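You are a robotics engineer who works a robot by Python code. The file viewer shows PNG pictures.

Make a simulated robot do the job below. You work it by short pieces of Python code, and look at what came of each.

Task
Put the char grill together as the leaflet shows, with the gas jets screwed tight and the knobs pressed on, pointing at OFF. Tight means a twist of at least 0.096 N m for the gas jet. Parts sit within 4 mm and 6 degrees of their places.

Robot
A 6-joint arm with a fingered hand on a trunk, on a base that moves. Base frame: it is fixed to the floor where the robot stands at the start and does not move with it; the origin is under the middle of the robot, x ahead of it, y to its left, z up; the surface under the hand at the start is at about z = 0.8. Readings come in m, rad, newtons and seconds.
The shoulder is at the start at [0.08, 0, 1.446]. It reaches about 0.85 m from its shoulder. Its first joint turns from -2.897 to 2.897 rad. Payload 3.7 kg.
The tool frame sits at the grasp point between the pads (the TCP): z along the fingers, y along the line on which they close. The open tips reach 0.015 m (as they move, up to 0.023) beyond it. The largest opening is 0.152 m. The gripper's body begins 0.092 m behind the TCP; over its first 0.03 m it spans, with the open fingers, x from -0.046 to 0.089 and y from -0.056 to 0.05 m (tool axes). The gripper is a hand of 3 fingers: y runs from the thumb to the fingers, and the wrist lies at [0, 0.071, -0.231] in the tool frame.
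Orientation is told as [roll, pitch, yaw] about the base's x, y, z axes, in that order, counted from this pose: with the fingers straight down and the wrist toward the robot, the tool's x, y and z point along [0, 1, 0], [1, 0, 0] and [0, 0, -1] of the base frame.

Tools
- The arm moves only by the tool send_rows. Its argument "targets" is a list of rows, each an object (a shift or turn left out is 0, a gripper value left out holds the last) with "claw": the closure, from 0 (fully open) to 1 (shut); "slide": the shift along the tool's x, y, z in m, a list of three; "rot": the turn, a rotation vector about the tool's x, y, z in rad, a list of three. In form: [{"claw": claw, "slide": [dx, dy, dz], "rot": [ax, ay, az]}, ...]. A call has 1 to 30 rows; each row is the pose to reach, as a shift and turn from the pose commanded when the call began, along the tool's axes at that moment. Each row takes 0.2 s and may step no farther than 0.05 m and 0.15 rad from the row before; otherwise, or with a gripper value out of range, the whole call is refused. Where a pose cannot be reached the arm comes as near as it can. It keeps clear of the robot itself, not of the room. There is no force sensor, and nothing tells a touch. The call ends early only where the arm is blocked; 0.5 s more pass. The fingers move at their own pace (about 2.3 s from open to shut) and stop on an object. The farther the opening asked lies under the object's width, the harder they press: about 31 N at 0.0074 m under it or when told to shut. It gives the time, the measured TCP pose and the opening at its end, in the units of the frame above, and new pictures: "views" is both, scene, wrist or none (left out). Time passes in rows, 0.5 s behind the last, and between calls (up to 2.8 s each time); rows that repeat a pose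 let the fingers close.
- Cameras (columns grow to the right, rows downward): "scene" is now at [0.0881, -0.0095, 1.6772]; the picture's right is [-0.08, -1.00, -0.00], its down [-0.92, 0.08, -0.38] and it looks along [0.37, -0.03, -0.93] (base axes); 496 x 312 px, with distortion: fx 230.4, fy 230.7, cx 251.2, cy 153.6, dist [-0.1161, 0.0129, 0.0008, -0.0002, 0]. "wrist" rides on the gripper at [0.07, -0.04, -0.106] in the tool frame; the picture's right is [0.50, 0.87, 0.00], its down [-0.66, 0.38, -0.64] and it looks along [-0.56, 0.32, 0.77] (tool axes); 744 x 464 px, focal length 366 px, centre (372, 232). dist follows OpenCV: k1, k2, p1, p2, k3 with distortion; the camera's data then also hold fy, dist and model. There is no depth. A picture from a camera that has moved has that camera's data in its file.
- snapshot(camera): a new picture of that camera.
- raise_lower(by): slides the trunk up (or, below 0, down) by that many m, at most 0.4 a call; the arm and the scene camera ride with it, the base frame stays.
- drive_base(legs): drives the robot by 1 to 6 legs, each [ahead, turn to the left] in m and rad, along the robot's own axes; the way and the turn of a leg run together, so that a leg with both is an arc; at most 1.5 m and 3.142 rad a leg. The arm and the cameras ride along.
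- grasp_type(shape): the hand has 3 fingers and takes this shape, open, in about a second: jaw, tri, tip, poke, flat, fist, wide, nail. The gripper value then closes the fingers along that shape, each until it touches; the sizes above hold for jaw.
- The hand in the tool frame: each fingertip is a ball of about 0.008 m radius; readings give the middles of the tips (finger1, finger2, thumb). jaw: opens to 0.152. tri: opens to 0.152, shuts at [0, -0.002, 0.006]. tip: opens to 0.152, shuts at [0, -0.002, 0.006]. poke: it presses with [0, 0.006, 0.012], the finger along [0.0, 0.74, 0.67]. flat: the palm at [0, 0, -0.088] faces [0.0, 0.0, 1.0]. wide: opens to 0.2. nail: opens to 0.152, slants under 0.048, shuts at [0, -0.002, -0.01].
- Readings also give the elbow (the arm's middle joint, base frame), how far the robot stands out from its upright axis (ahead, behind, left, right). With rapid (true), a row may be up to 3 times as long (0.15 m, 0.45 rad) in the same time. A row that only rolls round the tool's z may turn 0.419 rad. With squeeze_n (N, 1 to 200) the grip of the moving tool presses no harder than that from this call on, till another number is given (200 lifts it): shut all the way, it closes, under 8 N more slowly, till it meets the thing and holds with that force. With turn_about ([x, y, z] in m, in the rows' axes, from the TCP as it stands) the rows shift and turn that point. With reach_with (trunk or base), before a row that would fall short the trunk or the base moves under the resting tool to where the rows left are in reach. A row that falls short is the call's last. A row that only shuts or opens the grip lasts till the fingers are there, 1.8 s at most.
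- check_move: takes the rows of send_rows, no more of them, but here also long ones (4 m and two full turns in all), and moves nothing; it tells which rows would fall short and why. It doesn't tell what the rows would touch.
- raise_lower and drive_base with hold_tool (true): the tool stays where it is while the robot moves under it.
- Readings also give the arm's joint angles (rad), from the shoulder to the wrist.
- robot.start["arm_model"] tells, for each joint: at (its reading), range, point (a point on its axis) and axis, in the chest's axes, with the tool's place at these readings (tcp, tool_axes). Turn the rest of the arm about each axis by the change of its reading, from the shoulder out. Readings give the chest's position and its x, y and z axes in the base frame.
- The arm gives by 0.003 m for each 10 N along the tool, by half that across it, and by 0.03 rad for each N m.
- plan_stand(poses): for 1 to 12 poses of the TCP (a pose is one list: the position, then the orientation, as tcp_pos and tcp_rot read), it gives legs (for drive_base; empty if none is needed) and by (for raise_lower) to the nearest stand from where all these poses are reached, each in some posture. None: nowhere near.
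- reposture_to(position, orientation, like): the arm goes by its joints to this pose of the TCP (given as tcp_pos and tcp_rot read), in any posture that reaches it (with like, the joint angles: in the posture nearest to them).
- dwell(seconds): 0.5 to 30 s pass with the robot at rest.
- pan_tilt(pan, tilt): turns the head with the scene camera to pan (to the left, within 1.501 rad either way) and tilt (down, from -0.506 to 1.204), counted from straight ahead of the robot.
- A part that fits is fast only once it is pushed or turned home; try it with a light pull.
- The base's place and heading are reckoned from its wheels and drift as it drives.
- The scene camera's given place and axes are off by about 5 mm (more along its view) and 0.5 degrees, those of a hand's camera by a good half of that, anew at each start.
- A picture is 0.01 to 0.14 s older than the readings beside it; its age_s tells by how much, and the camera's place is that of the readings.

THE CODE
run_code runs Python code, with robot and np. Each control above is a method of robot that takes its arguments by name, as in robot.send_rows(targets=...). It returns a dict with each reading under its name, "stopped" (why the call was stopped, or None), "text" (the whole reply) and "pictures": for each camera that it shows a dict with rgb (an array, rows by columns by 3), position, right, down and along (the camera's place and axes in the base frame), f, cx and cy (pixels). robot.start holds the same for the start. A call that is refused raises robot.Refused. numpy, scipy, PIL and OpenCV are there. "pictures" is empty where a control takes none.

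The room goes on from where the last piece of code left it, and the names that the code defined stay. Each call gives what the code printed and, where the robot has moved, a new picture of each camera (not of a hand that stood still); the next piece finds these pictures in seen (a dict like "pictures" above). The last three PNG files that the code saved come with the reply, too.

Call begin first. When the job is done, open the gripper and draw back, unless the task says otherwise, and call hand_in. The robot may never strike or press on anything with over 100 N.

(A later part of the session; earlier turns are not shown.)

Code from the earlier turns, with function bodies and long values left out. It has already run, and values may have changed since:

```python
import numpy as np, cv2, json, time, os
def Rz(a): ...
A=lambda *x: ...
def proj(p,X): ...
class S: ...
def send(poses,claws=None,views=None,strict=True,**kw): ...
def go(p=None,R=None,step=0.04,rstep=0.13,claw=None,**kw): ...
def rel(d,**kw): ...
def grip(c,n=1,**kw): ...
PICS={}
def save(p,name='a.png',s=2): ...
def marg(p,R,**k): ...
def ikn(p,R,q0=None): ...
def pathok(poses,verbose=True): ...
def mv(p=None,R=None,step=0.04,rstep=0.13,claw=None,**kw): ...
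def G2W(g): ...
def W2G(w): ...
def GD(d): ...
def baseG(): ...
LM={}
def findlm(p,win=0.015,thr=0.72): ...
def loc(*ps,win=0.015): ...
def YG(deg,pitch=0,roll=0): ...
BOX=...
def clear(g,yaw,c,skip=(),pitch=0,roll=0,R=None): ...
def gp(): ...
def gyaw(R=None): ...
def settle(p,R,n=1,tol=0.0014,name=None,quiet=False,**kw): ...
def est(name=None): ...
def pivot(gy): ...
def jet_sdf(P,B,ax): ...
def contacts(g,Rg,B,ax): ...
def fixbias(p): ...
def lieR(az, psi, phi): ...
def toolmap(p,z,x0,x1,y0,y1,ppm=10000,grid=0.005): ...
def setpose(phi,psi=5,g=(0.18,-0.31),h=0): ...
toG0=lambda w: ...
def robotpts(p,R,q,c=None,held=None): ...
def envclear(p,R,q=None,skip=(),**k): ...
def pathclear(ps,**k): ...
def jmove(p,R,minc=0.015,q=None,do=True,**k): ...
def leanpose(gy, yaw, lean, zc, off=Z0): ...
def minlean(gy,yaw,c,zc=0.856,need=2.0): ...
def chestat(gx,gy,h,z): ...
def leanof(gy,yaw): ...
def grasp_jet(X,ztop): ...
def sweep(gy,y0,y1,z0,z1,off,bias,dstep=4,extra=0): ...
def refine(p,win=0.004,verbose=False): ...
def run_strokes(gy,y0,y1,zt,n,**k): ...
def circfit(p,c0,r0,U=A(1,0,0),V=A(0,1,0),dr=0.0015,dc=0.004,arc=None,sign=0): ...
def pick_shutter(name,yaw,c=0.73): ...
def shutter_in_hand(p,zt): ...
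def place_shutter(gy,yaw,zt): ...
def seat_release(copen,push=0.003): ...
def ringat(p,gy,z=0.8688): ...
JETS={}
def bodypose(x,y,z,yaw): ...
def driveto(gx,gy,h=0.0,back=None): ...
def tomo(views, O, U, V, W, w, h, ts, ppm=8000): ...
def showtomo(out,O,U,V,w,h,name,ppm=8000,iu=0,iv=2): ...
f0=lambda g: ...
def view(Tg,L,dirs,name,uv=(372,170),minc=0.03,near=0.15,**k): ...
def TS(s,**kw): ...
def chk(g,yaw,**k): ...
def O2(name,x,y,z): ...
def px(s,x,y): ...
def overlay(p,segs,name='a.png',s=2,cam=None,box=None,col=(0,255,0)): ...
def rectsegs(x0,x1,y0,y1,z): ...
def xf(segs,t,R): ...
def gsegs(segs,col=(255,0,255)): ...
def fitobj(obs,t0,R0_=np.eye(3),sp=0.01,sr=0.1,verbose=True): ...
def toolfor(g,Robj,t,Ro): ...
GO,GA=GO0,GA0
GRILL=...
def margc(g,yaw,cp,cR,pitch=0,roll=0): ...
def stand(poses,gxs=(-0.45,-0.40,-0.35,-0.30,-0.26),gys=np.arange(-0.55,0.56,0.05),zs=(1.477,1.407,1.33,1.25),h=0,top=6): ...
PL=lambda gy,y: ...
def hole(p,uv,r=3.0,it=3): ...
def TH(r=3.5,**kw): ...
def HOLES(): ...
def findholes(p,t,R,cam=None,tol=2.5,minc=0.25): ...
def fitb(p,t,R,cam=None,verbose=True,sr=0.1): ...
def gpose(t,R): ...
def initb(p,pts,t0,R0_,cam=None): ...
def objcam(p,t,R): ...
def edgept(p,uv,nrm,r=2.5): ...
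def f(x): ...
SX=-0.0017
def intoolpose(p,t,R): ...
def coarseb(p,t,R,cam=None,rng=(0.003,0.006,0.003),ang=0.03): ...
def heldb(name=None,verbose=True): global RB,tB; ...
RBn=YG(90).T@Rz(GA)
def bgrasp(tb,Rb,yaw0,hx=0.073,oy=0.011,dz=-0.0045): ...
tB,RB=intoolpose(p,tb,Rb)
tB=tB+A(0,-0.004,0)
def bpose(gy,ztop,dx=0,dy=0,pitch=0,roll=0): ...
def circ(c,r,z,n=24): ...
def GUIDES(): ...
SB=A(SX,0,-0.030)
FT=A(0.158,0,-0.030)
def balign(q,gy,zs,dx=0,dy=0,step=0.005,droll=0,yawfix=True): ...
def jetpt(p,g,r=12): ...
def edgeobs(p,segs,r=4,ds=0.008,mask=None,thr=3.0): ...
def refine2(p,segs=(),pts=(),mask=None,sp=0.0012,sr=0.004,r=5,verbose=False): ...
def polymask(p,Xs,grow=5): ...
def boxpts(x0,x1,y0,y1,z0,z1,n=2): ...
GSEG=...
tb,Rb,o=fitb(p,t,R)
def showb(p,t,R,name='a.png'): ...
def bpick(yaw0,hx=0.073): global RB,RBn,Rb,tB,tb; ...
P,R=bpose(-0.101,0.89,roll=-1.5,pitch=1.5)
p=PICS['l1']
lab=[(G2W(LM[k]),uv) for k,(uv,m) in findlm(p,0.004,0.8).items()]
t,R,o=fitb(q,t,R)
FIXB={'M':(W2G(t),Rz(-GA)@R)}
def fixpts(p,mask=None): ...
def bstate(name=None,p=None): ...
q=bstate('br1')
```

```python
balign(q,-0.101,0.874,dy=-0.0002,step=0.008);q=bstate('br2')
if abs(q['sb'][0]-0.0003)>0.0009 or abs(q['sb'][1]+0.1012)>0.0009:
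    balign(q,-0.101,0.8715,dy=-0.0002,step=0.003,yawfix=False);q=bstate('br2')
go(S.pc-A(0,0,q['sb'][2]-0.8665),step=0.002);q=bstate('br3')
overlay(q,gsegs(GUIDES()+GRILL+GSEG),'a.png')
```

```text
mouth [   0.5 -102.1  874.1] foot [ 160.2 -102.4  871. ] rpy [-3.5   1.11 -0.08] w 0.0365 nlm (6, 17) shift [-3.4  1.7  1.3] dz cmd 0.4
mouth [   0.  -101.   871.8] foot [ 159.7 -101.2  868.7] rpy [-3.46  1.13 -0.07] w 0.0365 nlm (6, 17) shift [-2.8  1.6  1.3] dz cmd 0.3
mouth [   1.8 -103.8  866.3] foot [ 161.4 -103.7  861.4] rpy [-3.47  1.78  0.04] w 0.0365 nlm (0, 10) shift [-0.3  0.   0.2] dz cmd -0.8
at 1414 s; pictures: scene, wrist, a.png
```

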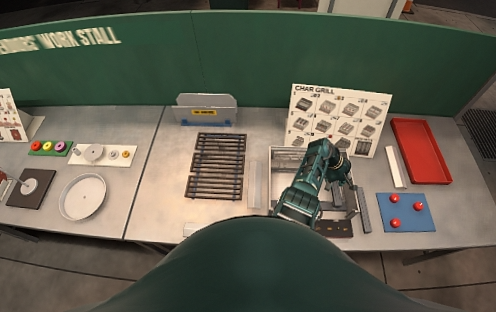

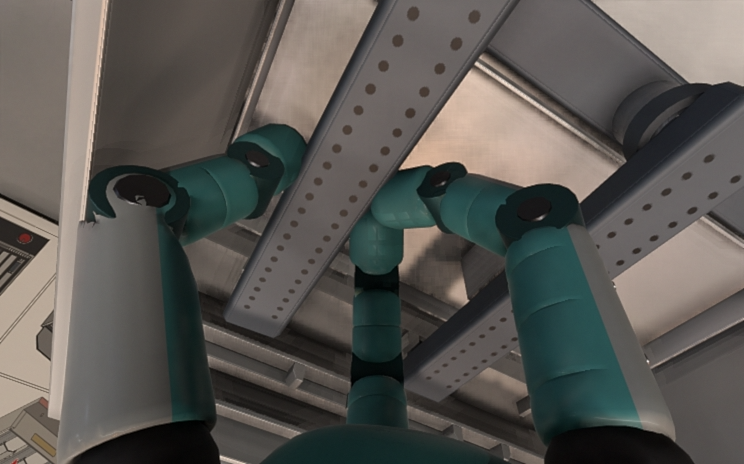

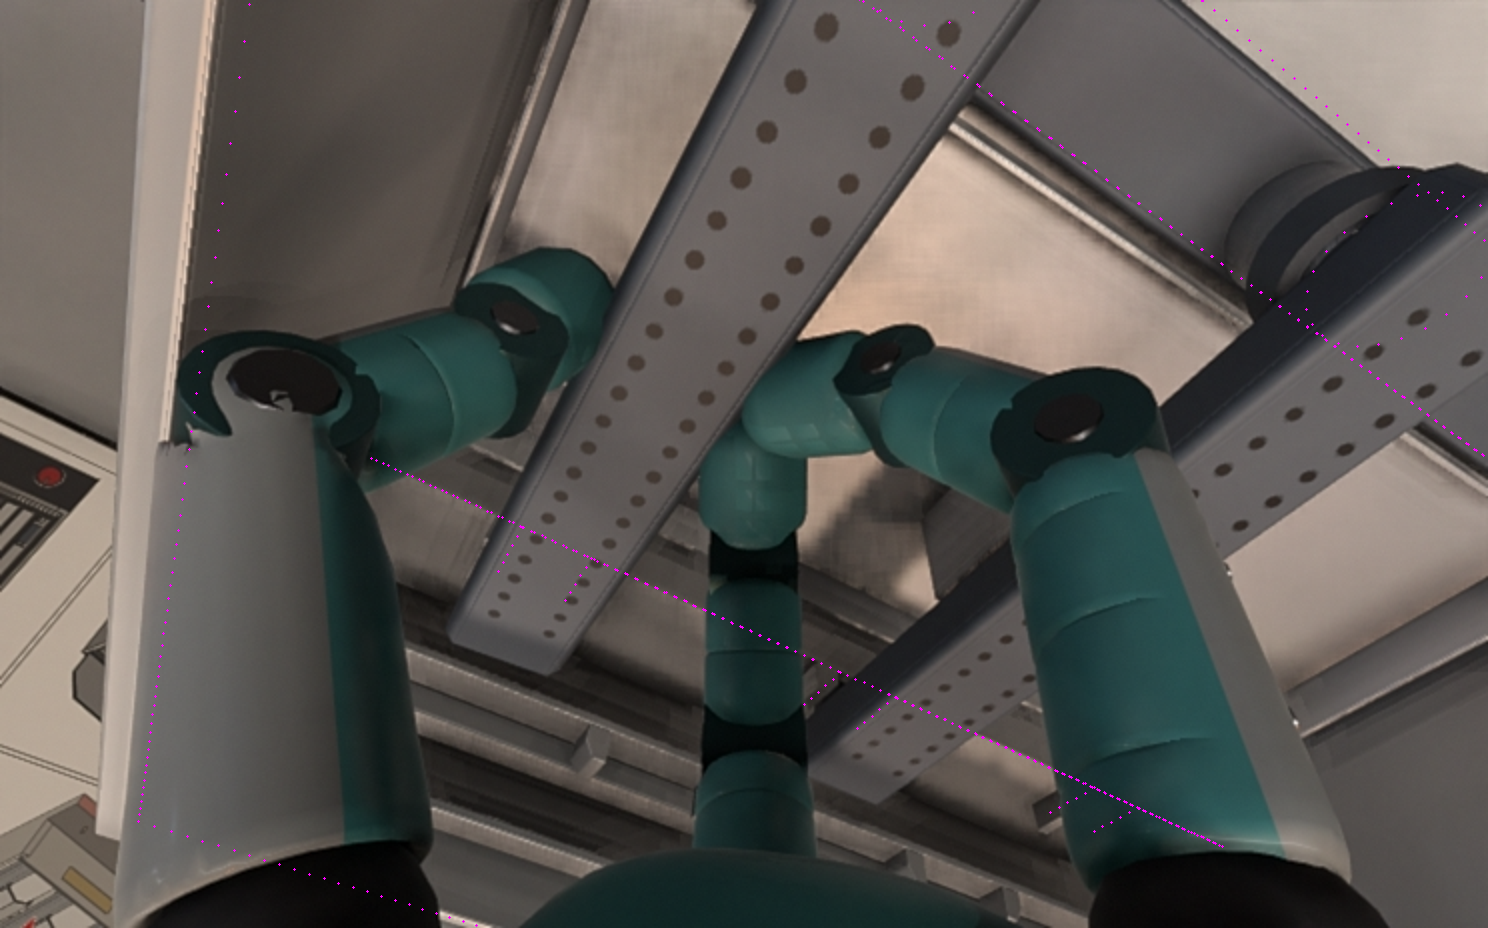

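```python
GO=GO+GD([0.0027,-0.0016,0])
q=bstate(p=PICS['br3'])
for i in range(3):
    go(S.pc-A(0,0,0.0025),step=0.002);q=bstate('br4')
    if q['sb'][2]<0.8598: break
overlay(q,gsegs(GUIDES()+GRILL+GSEG),'a.png')
```

```text
mouth [  -0.5 -101.4  867. ] foot [ 159.1 -101.6  863.7] rpy [-3.44  1.19 -0.05] w 0.0365 nlm (6, 15) shift [-0.1  0.6  1.7] dz cmd 0.7
mouth [  -0.5 -100.7  864.4] foot [ 159.2 -101.   861.8] rpy [-3.45  0.95 -0.12] w 0.0365 nlm (6, 15) shift [-0.1  0.   2.2] dz cmd 1.0
mouth [  -0.8 -101.3  860.6] foot [ 158.9 -101.2  861.7] rpy [-3.59 -0.39  0.05] w 0.0365 nlm (6, 14) shift [ 0.4 -0.2  1. ] dz cmd 1.4
mouth [  -0.2 -100.9  858.9] foot [ 159.5 -100.6  861.4] rpy [-3.58 -0.92  0.11] w 0.0365 nlm (6, 15) shift [0.4 0.6 2.4] dz cmd 2.8
at 1415 s; pictures: scene, wrist, a.png
```

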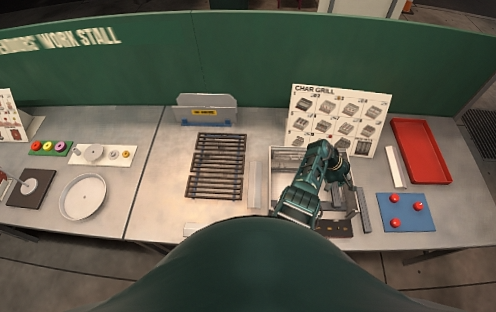

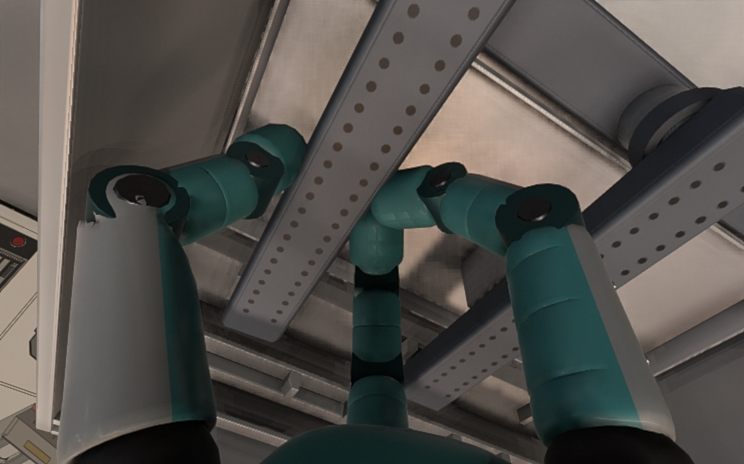

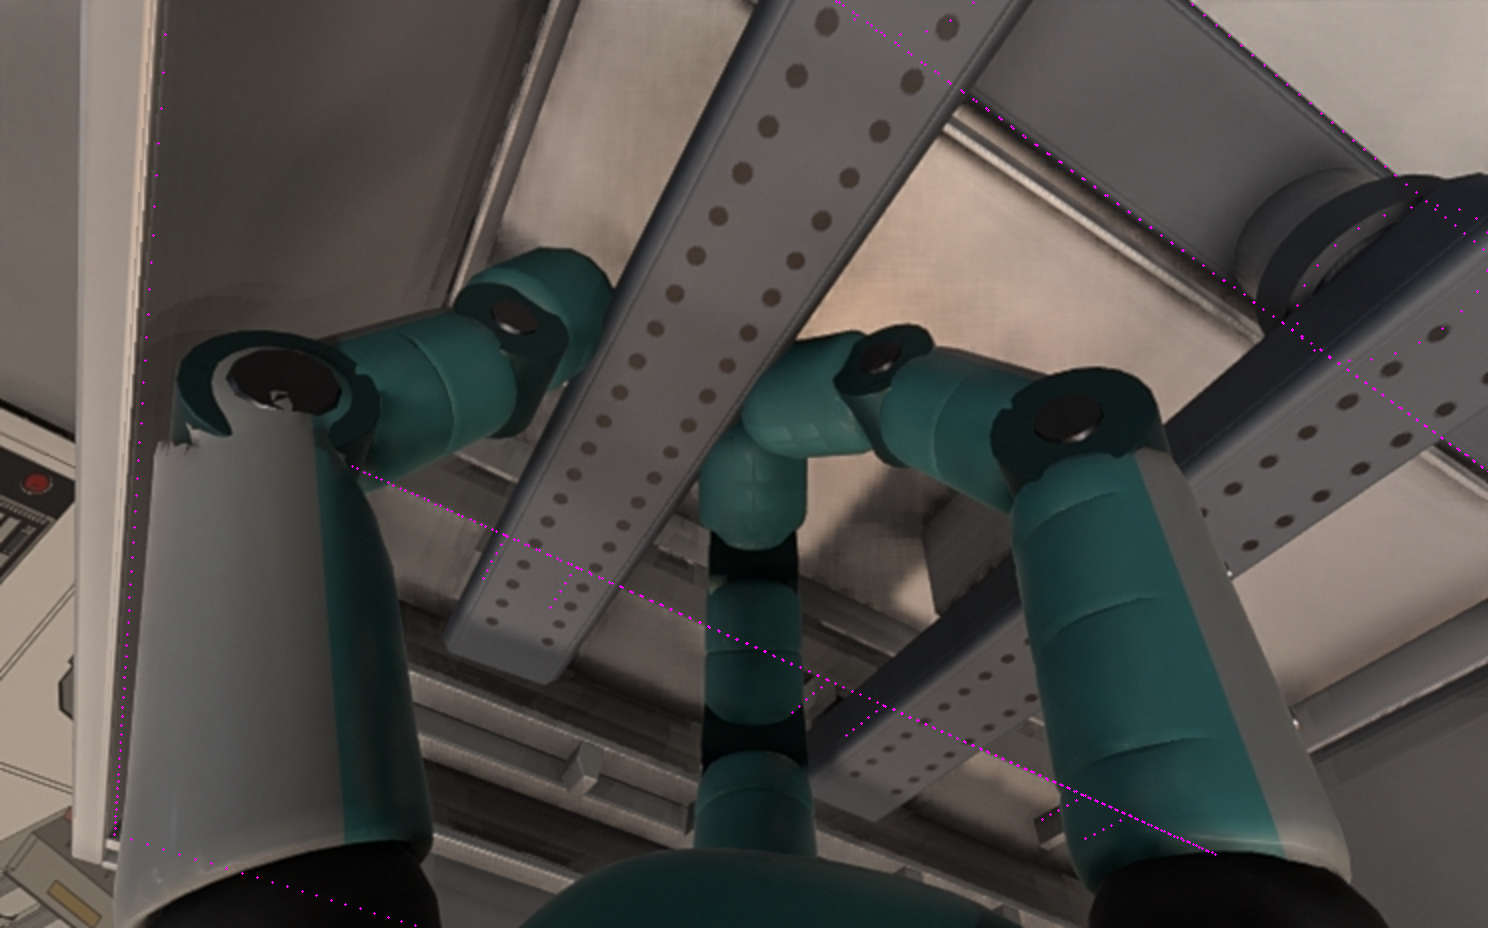

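```python
go(S.pc+A(0,0,0.0012))
grip(0.58,2);print(S.tips*1000)
q=bstate('br6')
tw,Rw=q['tw'],q['Rw']
go(S.pc+A(0,0.004,0.07),step=0.02)
mv(G2W([0.03,-0.06,0.98]),YG(90));grip(0.2)
def bcheck(tw,Rw,name=None):
    p=est(name);m=polymask(p,tw+boxpts(-0.019,0.165,-0.018,0.018,-0.03,0,8)@Rw.T)
    for n,(g,Rg) in FIXB.items(): m|=polymask(p,G2W(g)+boxpts(-0.019,0.165,-0.018,0.018,-0.03,0,8)@(Rz(GA)@Rg).T)
    q=refine2(p,GSEG,mask=m);q=refine2(p,GSEG,mask=m,pts=fixpts(q),verbose=True)
    t,R=coarseb(q,tw,Rw);t,R,o=fitb(q,t,R);print(gpose(t+R@A(SX,0,0),R));overlay(q,gsegs(GUIDES()+GRILL+GSEG),'a.png');return t,R
t,R=bcheck(tw,Rw,'brv');FIXB['R']=(W2G(t),Rz(-GA)@R)
```

```text
[[ 35.3  19.9   7.4]
 [-35.2  19.2   6.5]
 [  0.3 -41.    5.7]]
mouth [  0.1 -99.3 858.4] foot [159.8 -99.6 861. ] rpy [-0.27 -0.93 -0.11] w 0.0647 nlm (5, 18) shift [ 0.7 -0.   1.1] dz cmd 0.4
refine2 (6, 34) [-0.7 -0.4  0. ] [ 0.01 -0.2  -0.03]
holes 44 rms 0.13
(array([  -0.6, -100.1,  889.4]), array([ 0.02, -0.59,  0.06]))
at 1421 s; pictures: scene, wrist, a.png
```

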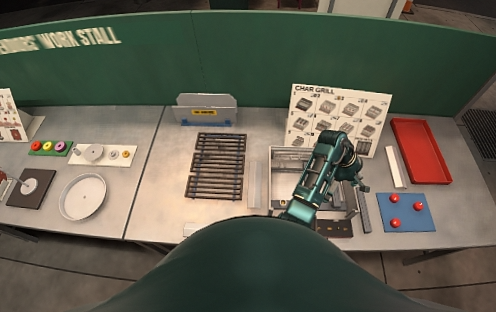

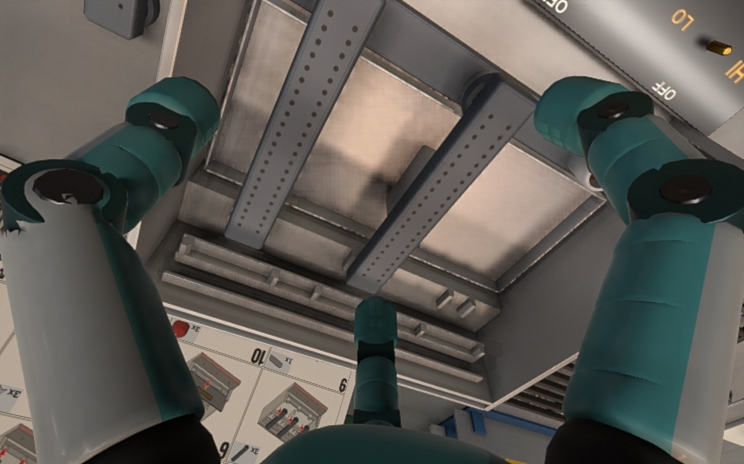

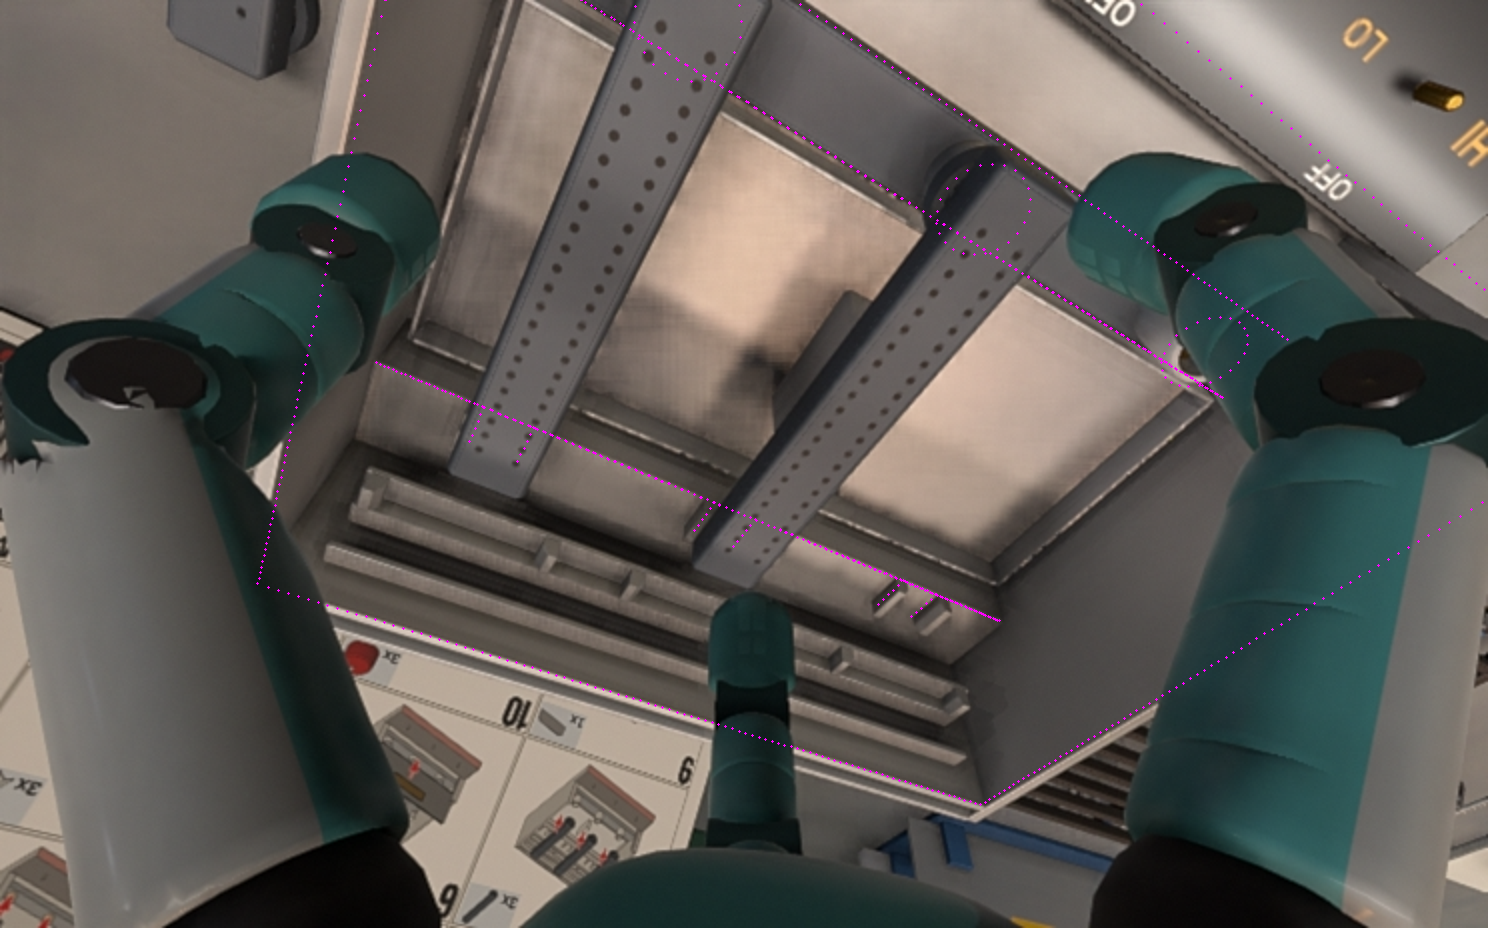

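```python
BOX['bR']=([-0.017,-0.115,0.869],[0.166,-0.087,0.890])
res=[]
for bx in (-0.48,-0.45,-0.42,-0.38):
  for by in np.arange(-0.3,0.25,0.05):
    cp,cR=chestat(bx,by,0,1.47)
    m1=min(margc(g,y,cp,cR) for g,y in [((0.012,-0.226,0.825),90),((0.012,-0.226,0.87),90)]+PL(0.084,-90))
    if m1<0.1: continue
    best=(-9,)
    for tx in np.arange(-0.05,0.15,0.02):
      for ty in (-0.30,-0.34):
        for tz in (0.875,0.89):
          m=min(margc((tx,ty,tz),y,cp,cR) for y in range(-90,91,30))
          best=max(best,(round(float(m),2),round(tx,2),ty,tz))
    res.append((round(float(m1),2),bx,round(by,2),best))
for r_ in res: print(r_)
```

```text
(0.34, -0.48, np.float64(-0.05), (-9.0, np.float64(0.13), -0.3, 0.89))
(0.3, -0.48, np.float64(-0.0), (-9.0, np.float64(0.13), -0.3, 0.89))
(0.49, -0.45, np.float64(-0.15), (0.11, np.float64(0.01), -0.3, 0.875))
(0.4, -0.45, np.float64(-0.1), (0.14, np.float64(-0.01), -0.3, 0.875))
(0.32, -0.45, np.float64(-0.05), (0.11, np.float64(-0.03), -0.3, 0.89))
(0.24, -0.45, np.float64(-0.0), (-9.0, np.float64(0.13), -0.3, 0.89))
(0.18, -0.45, np.float64(0.05), (-9.0, np.float64(0.13), -0.3, 0.89))
(0.37, -0.42, np.float64(-0.2), (0.11, np.float64(0.07), -0.3, 0.89))
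(0.45, -0.42, np.float64(-0.15), (0.07, np.float64(0.05), -0.3, 0.89))
(0.36, -0.42, np.float64(-0.1), (0.12, np.float64(-0.01), -0.34, 0.875))
(0.28, -0.42, np.float64(-0.05), (0.15, np.float64(-0.05), -0.34, 0.875))
(0.2, -0.42, np.float64(-0.0), (0.08, np.float64(-0.05), -0.3, 0.89))
(0.12, -0.42, np.float64(0.05), (-9.0, np.float64(0.13), -0.3, 0.89))
(0.25, -0.38, np.float64(-0.25), (0.14, np.float64(0.11), -0.3, 0.875))
(0.34, -0.38, np.float64(-0.2), (0.11, np.float64(0.11), -0.3, 0.89))
(0.41, -0.38, np.float64(-0.15), (0.07, np.float64(0.09), -0.3, 0.89))
(0.32, -0.38, np.float64(-0.1), (0.12, np.float64(0.03), -0.34, 0.875))
(0.23, -0.38, np.float64(-0.05), (0.15, np.float64(-0.01), -0.34, 0.875))
(0.15, -0.38, np.float64(-0.0), (0.12, np.float64(-0.05), -0.34, 0.89))
at 1421 s; pictures: none, as the robot has not moved
```

```python
mv(G2W([-0.03,0.0,1.04]),YG(100))
driveto(-0.44,-0.10,0.0)
print(gp(),gyaw())
print(marg(G2W([-0.03,-0.04,1.0]),YG(125)))
mv(G2W([-0.03,-0.04,1.0]),YG(125))
p=est('l2');save(p,'a.png');loc(p,win=0.025);print(baseG())
```

```text
base [-0.0497 -0.0126  1.727 ] None
base [ 0.0017 -0.3095  1.725 ] None
base [ 0.0001 -0.3079  0.126 ] None
baseG [-0.4296 -0.1027 -0.0577]
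[ -60.3 -346.4 1041.4] 94.03697356842595
0.14745064610110115
G shift mm [9.75 2.59] deg 0.43 n 6 rms px 0.16
G shift mm [ 0. -0.] deg 0.0 n 6 rms px 0.15
[-0.4404 -0.1001 -0.0652]
at 1436 s; pictures: scene, wrist, a.png
```

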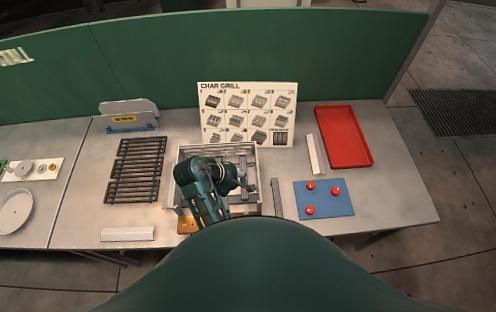

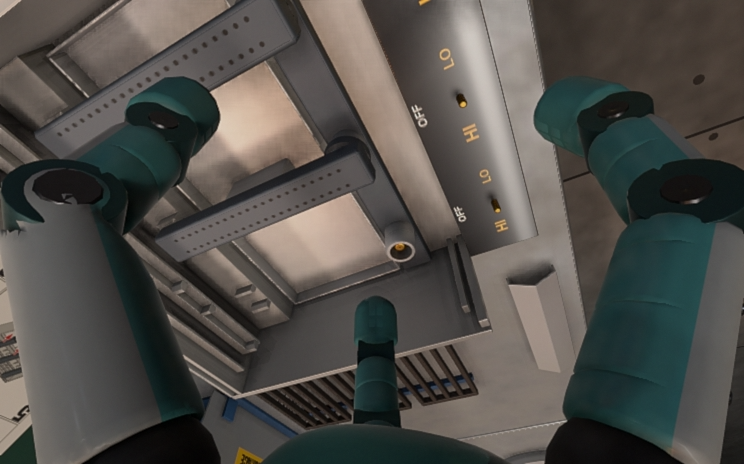

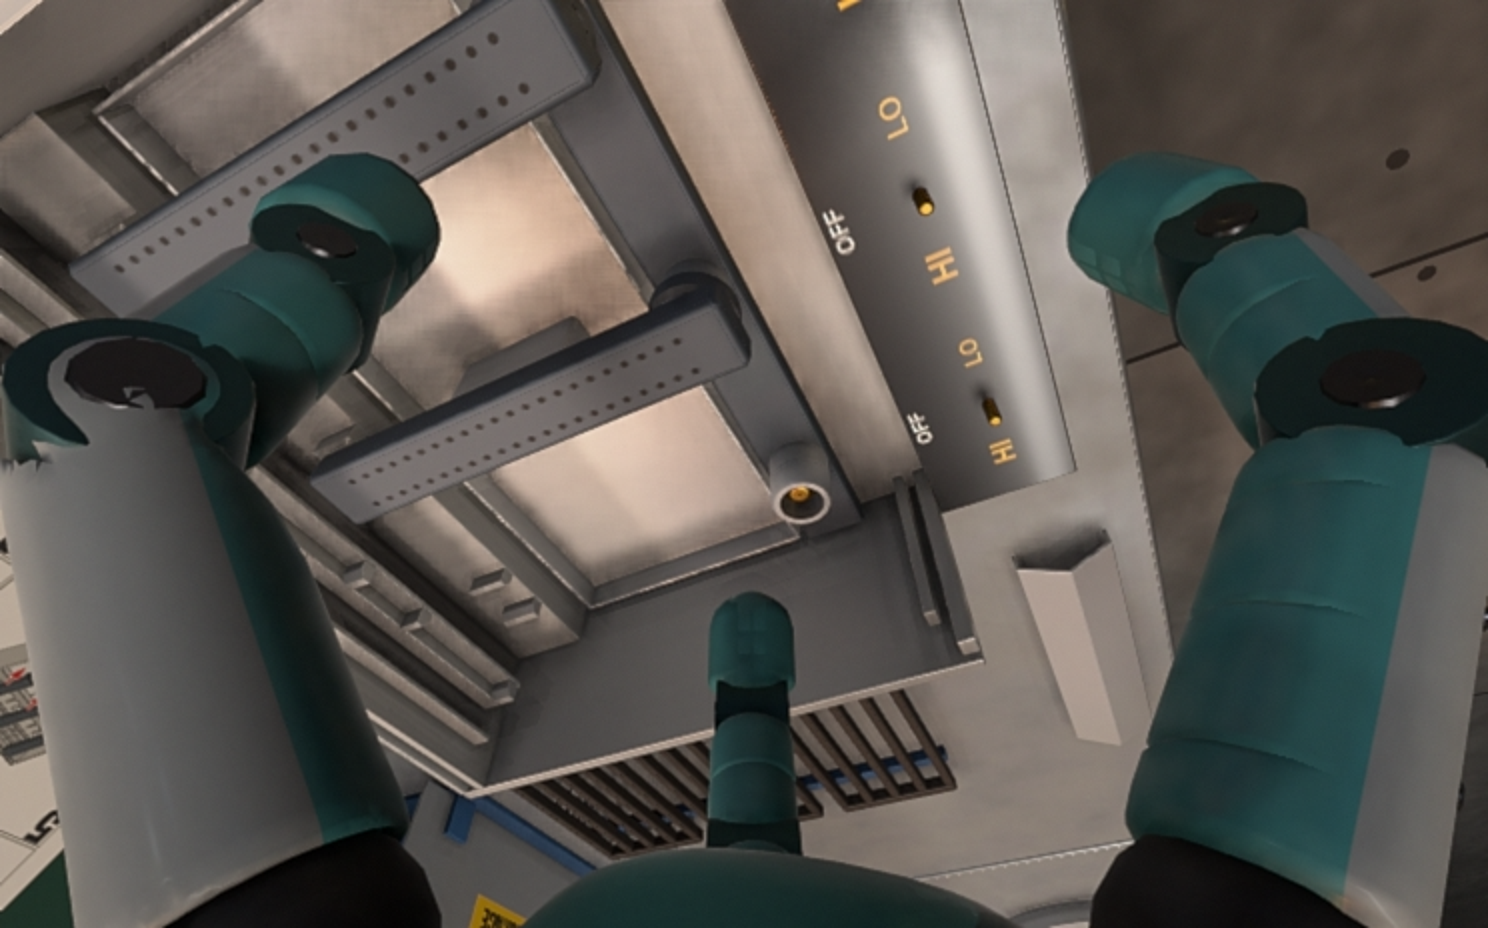

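```python
mv(G2W([-0.02,-0.23,0.99]),YG(100));grip(0.55)
mv(G2W([-0.01,-0.226,0.91]),YG(90));print(envclear(S.p,S.R,S.q))
p=est('b1_0');save(p,'a.png')
```

```text
(0.03, 'grill')
at 1441 s; pictures: scene, wrist, a.png
```

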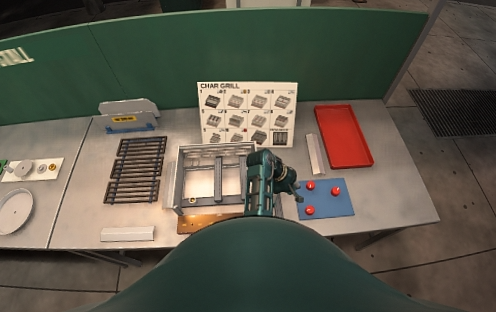

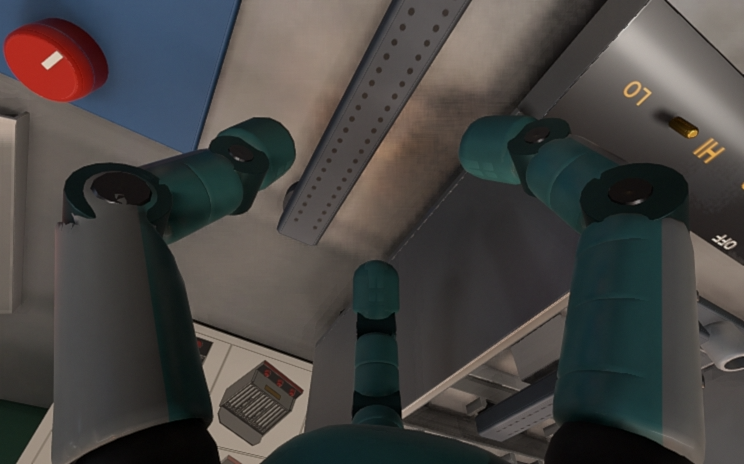

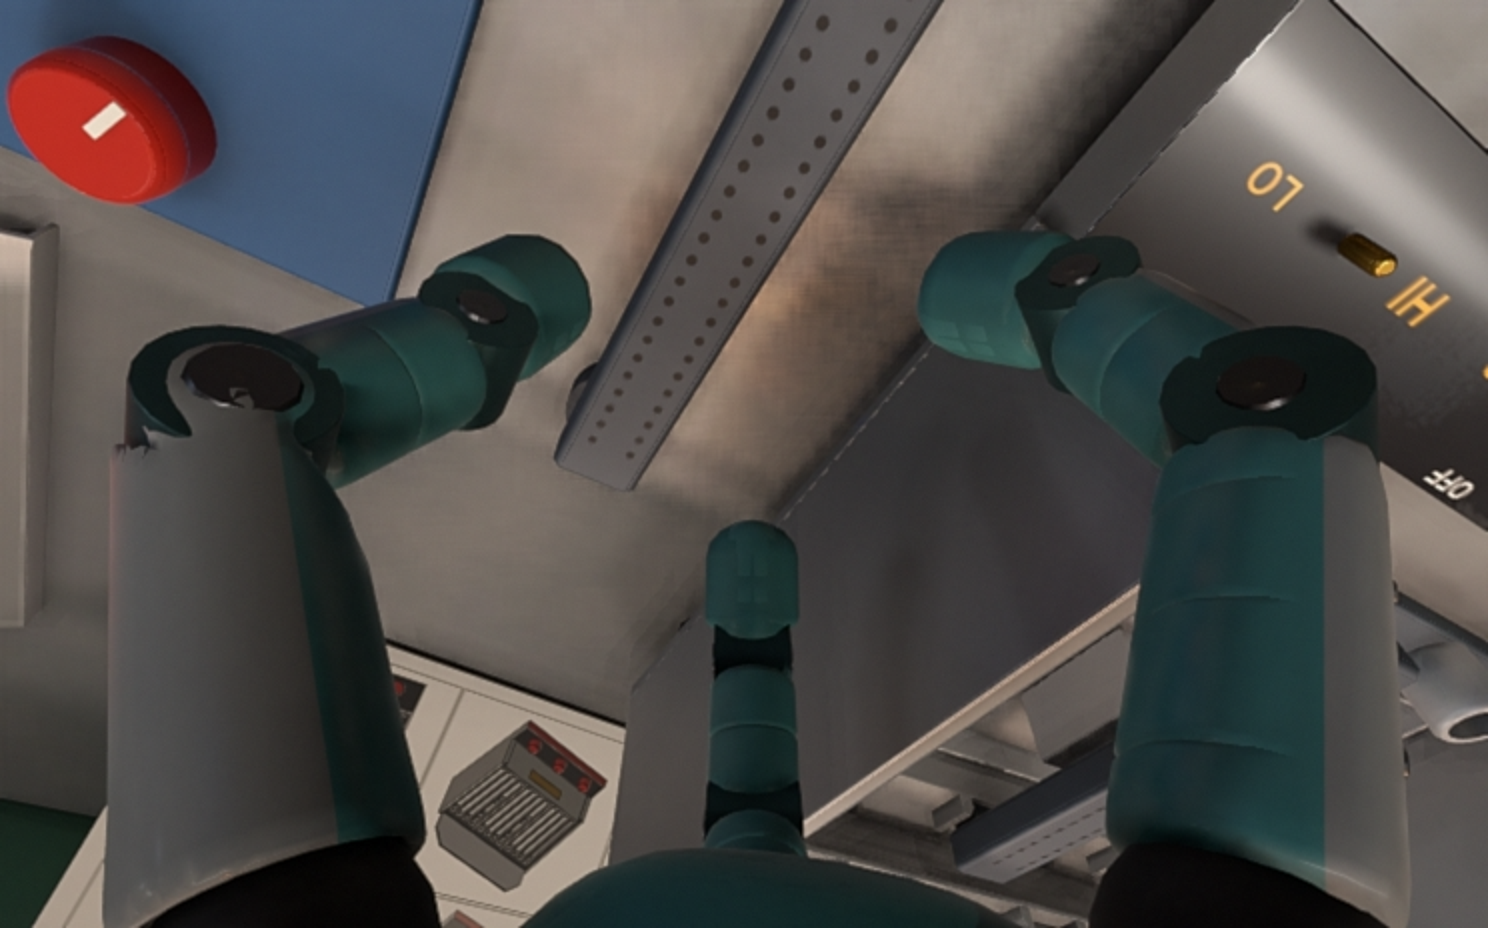

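```python
t,R=initb(p,[(0,1,592,439),(0,-1,630,455),(19,1,823,23),(20,-1,891,25)],G2W([0.08,-0.237,0.831]),Rz(GA+np.pi))
tb,Rb,o=fitb(p,t,R);print(gpose(tb,Rb))
P,R=bgrasp(tb,Rb,-90,hx=0.074,dz=-0.0055);print(W2G(P),gyaw(R),envclear(P,R,ikn(P,R),skip=('b1','table')))
def bpick(yaw0,hx=0.073):
    global tb,Rb,tB,RB,RBn
    P,R=bgrasp(tb,Rb,yaw0,hx=hx,dz=-0.0055);RBn=YG(yaw0).T@Rz(GA)
    mv(P+A(0,0,0.03),R);p=settle(P,R,step=0.012)
    t,R_=coarseb(p,tb,Rb);tb,Rb,o=fitb(p,t,R_);tB,RB=intoolpose(p,tb,Rb);print(tB*1000)
    grip(1.0,3,squeeze_n=200);robot.dwell(seconds=1.5);grip(1.0,1);print(S.w,S.tips*1000)
    tB=tB+A(0,-0.005,0);p=heldb()
    rel([0,0,0.015],step=0.004);p=heldb()
    rel([0,0,0.015],step=0.005);p=heldb();print(S.tips*1000)
    showb(p,p['tp']+p['tR']@tB,p['tR']@RB)
if envclear(P,R,ikn(P,R),skip=('b1','table'))[0]>0.008 and len(o)>35: bpick(-90,0.074)
```

```text
holes 41 rms 0.13
(array([  70.2, -231.2,  831.7]), array([   0.89,    0.21, -179.5 ]))
[-0.0039 -0.2208  0.826 ] 90.50000000000001 (0.013, 'grill')
settle 0 err mm [ 0.7 -0.1 -0.5] rot [-0.001 -0.002 -0.005]
holes 41 rms 0.19
[-73.5274  -9.7106  -5.7151]
0.0373 [[  7.3   3.6   1.4]
 [ -7.9   5.1   0.5]
 [ -0.2 -36.7   6.4]]
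holes 41 tool t [-74.9 -19.   -7.6] [-7.91  0.21  0.67] | socket top G [  74.  -240.   832.7] [ -7.82  -0.04 179.75] w 0.0373
holes 41 tool t [-75.5 -18.7  -2.5] [-8.08  3.96  0.89] | socket top G [  74.2 -239.7  841.9] [ -8.05  -4.05 179.6 ] w 0.0372
holes 41 tool t [-75.5 -18.7  -2.7] [-8.08  3.77  0.89] | socket top G [  73.7 -239.7  858.4] [ -8.05  -3.83 179.57] w 0.0372
[[  7.3   3.6   1.4]
 [ -7.9   5.1   0.5]
 [ -0.2 -36.7   6.4]]
at 1451 s; pictures: scene, wrist, a.png
```

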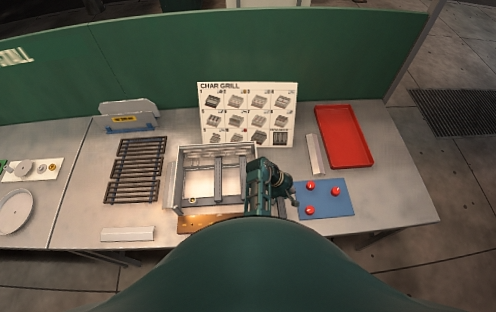

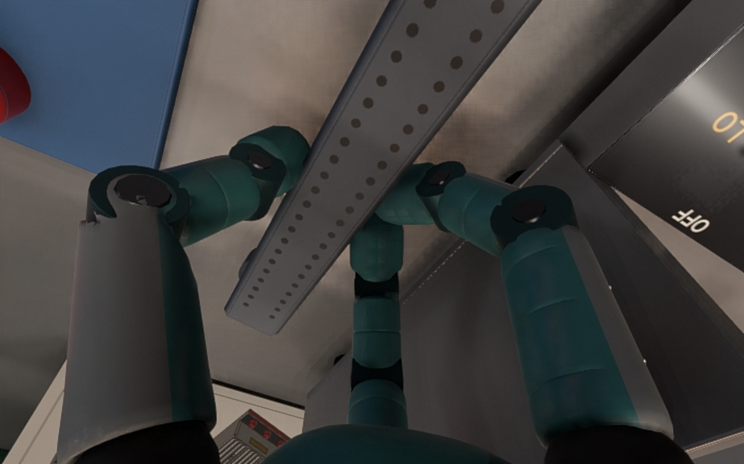

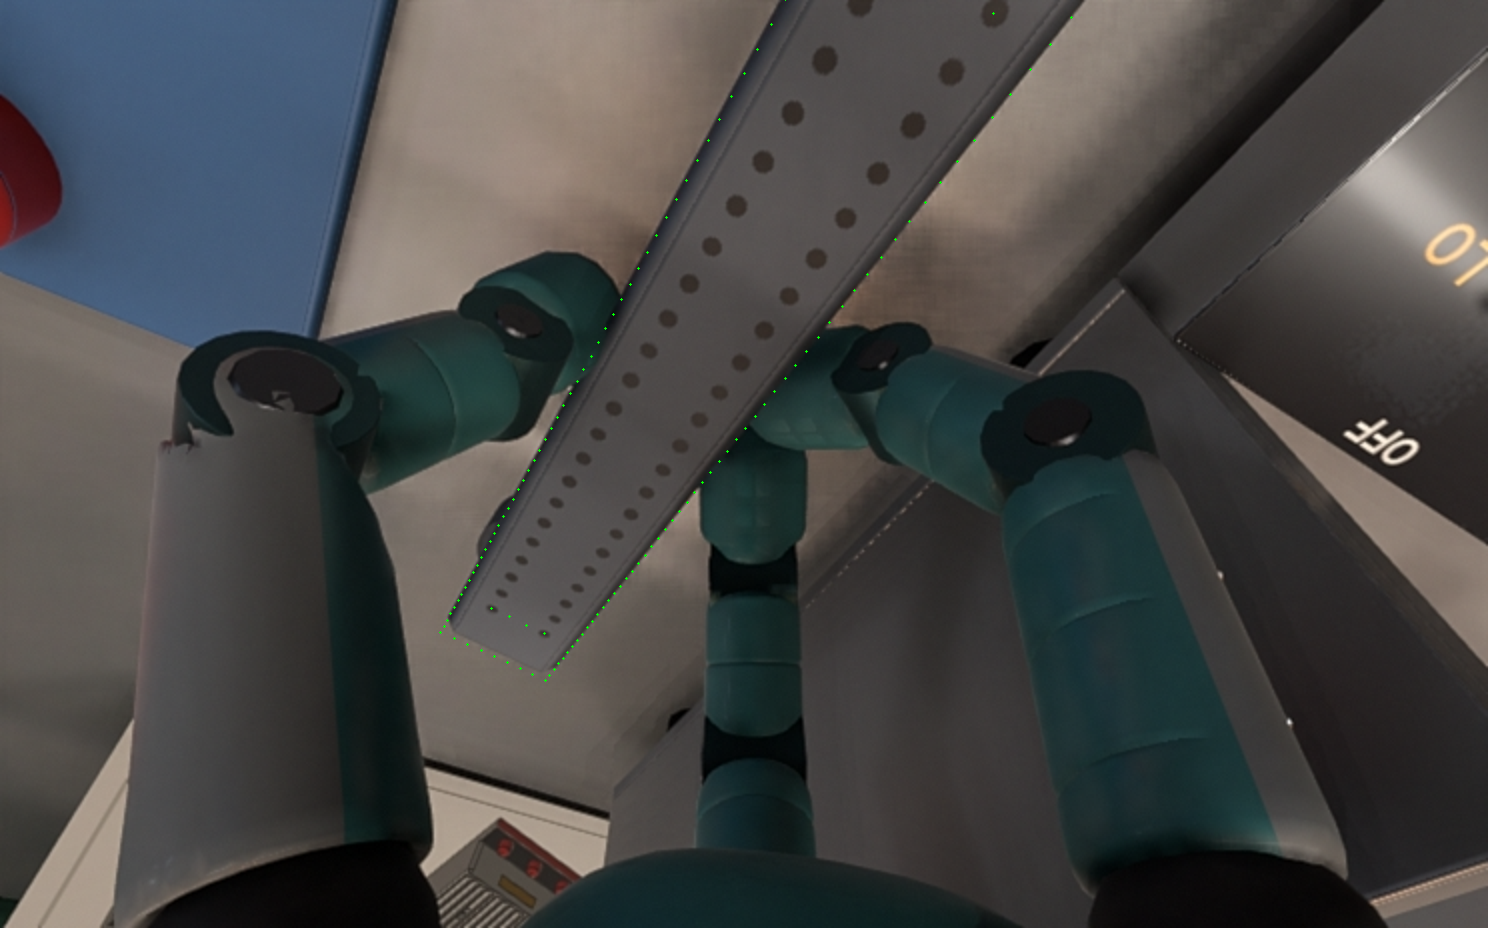

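```python
best=max((min(marg(G2W([tx,ty,tz]),YG(y)) for y in range(-90,91,15)),tx,ty,tz) for tx in np.arange(-0.06,0.06,0.01) for ty in (-0.30,-0.32) for tz in (0.88,0.89))
print(best);_,tx,ty,tz=best
mv(G2W([-0.004,-0.23,tz]),YG(90),step=0.015)
mv(G2W([tx,ty,tz]),YG(90),step=0.02)
ps=[(G2W([tx,ty,tz]),YG(y)) for y in np.linspace(90,-90,41)[1:]]
print(pathok(ps),pathclear(ps,skip=('b1',)))
if pathok(ps):
    send(ps[:20]);p=heldb();send(ps[20:]);p=heldb()
print(gp(),gyaw(),S.q)
```

```text
(np.float64(0.11067190610983091), np.float64(1.3877787807814457e-17), -0.32, 0.88)
True (0.032, 'mat')
holes 42 tool t [-75.5 -18.7  -2.5] [-7.75  4.11  1.01] | socket top G [ -18.4 -398.7  882.4] [-7.89 -4.16 89.25] w 0.0376
holes 41 tool t [-75.6 -18.6  -3.3] [-7.32  3.31  1.  ] | socket top G [ -76.5 -302.3  882.7] [-7.15 -3.51 -0.83] w 0.0373
[   0.8 -321.8  879.9] -90.02344963787293 [ 0.604  0.559  0.     0.826  0.553 -1.82   0.922]
at 1463 s; pictures: scene, wrist
```

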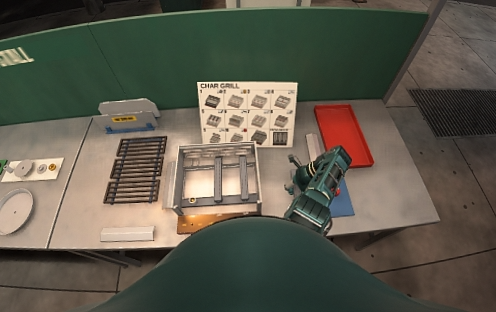

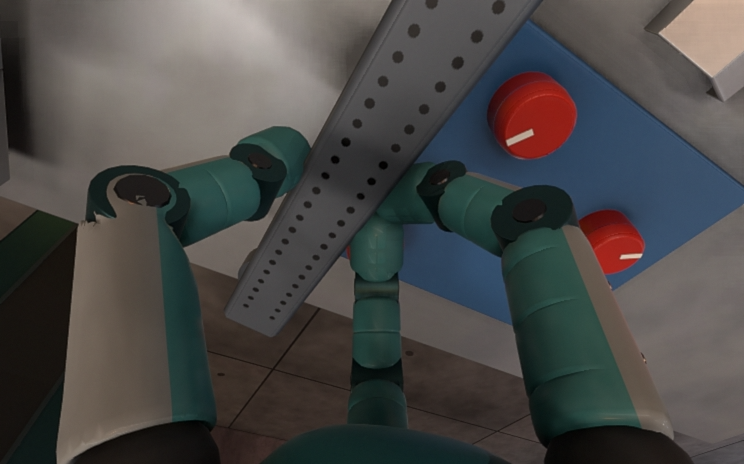

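```python
mv(G2W([0.0,-0.32,0.89]),YG(-125),step=0.02,rstep=0.08)
mv(G2W([0.03,-0.31,1.0]),YG(-140),step=0.02,rstep=0.08)
mv(G2W([0.06,-0.05,1.0]),YG(-115),step=0.025,rstep=0.08)
p=heldb('bl0');save(p,'b.png')
P,R=bpose(0.101,0.975,roll=0,pitch=1.0);print(W2G(P),marg(P,R));mv(P,R,step=0.025,rstep=0.08)
JETS.clear()
q=bstate('bl1');overlay(q,gsegs(GUIDES()+GRILL+GSEG),'a.png')
P,R=bpose(0.101,0.89,roll=0,pitch=1)
print(W2G(P),[clear(W2G(P),-90,c,R=R) for c in (0.62,0.58,0.55)])
```

```text
holes 42 tool t [-75.5 -18.5  -2.3] [-7.32  4.07  1.  ] | socket top G [  -0.3   -0.5 1000.6] [ -7.38  -4.31 -25.86] w 0.0378
[0.0772 0.0846 0.9637] 0.429387890979378
mouth [ -1.5 100.8 946.3] foot [158.2 100.4 945.1] rpy [ 0.21  0.41 -0.12] w 0.0378 nlm (5, 9) shift [-2.1 -0.1  3.6] dz cmd 2.0
[0.0771 0.0846 0.8787] [(np.float64(5.6), 'wallL'), (np.float64(4.1), 'wallL'), (np.float64(3.0), 'wallL')]
at 1472 s; pictures: scene, wrist, b.png, a.png
```

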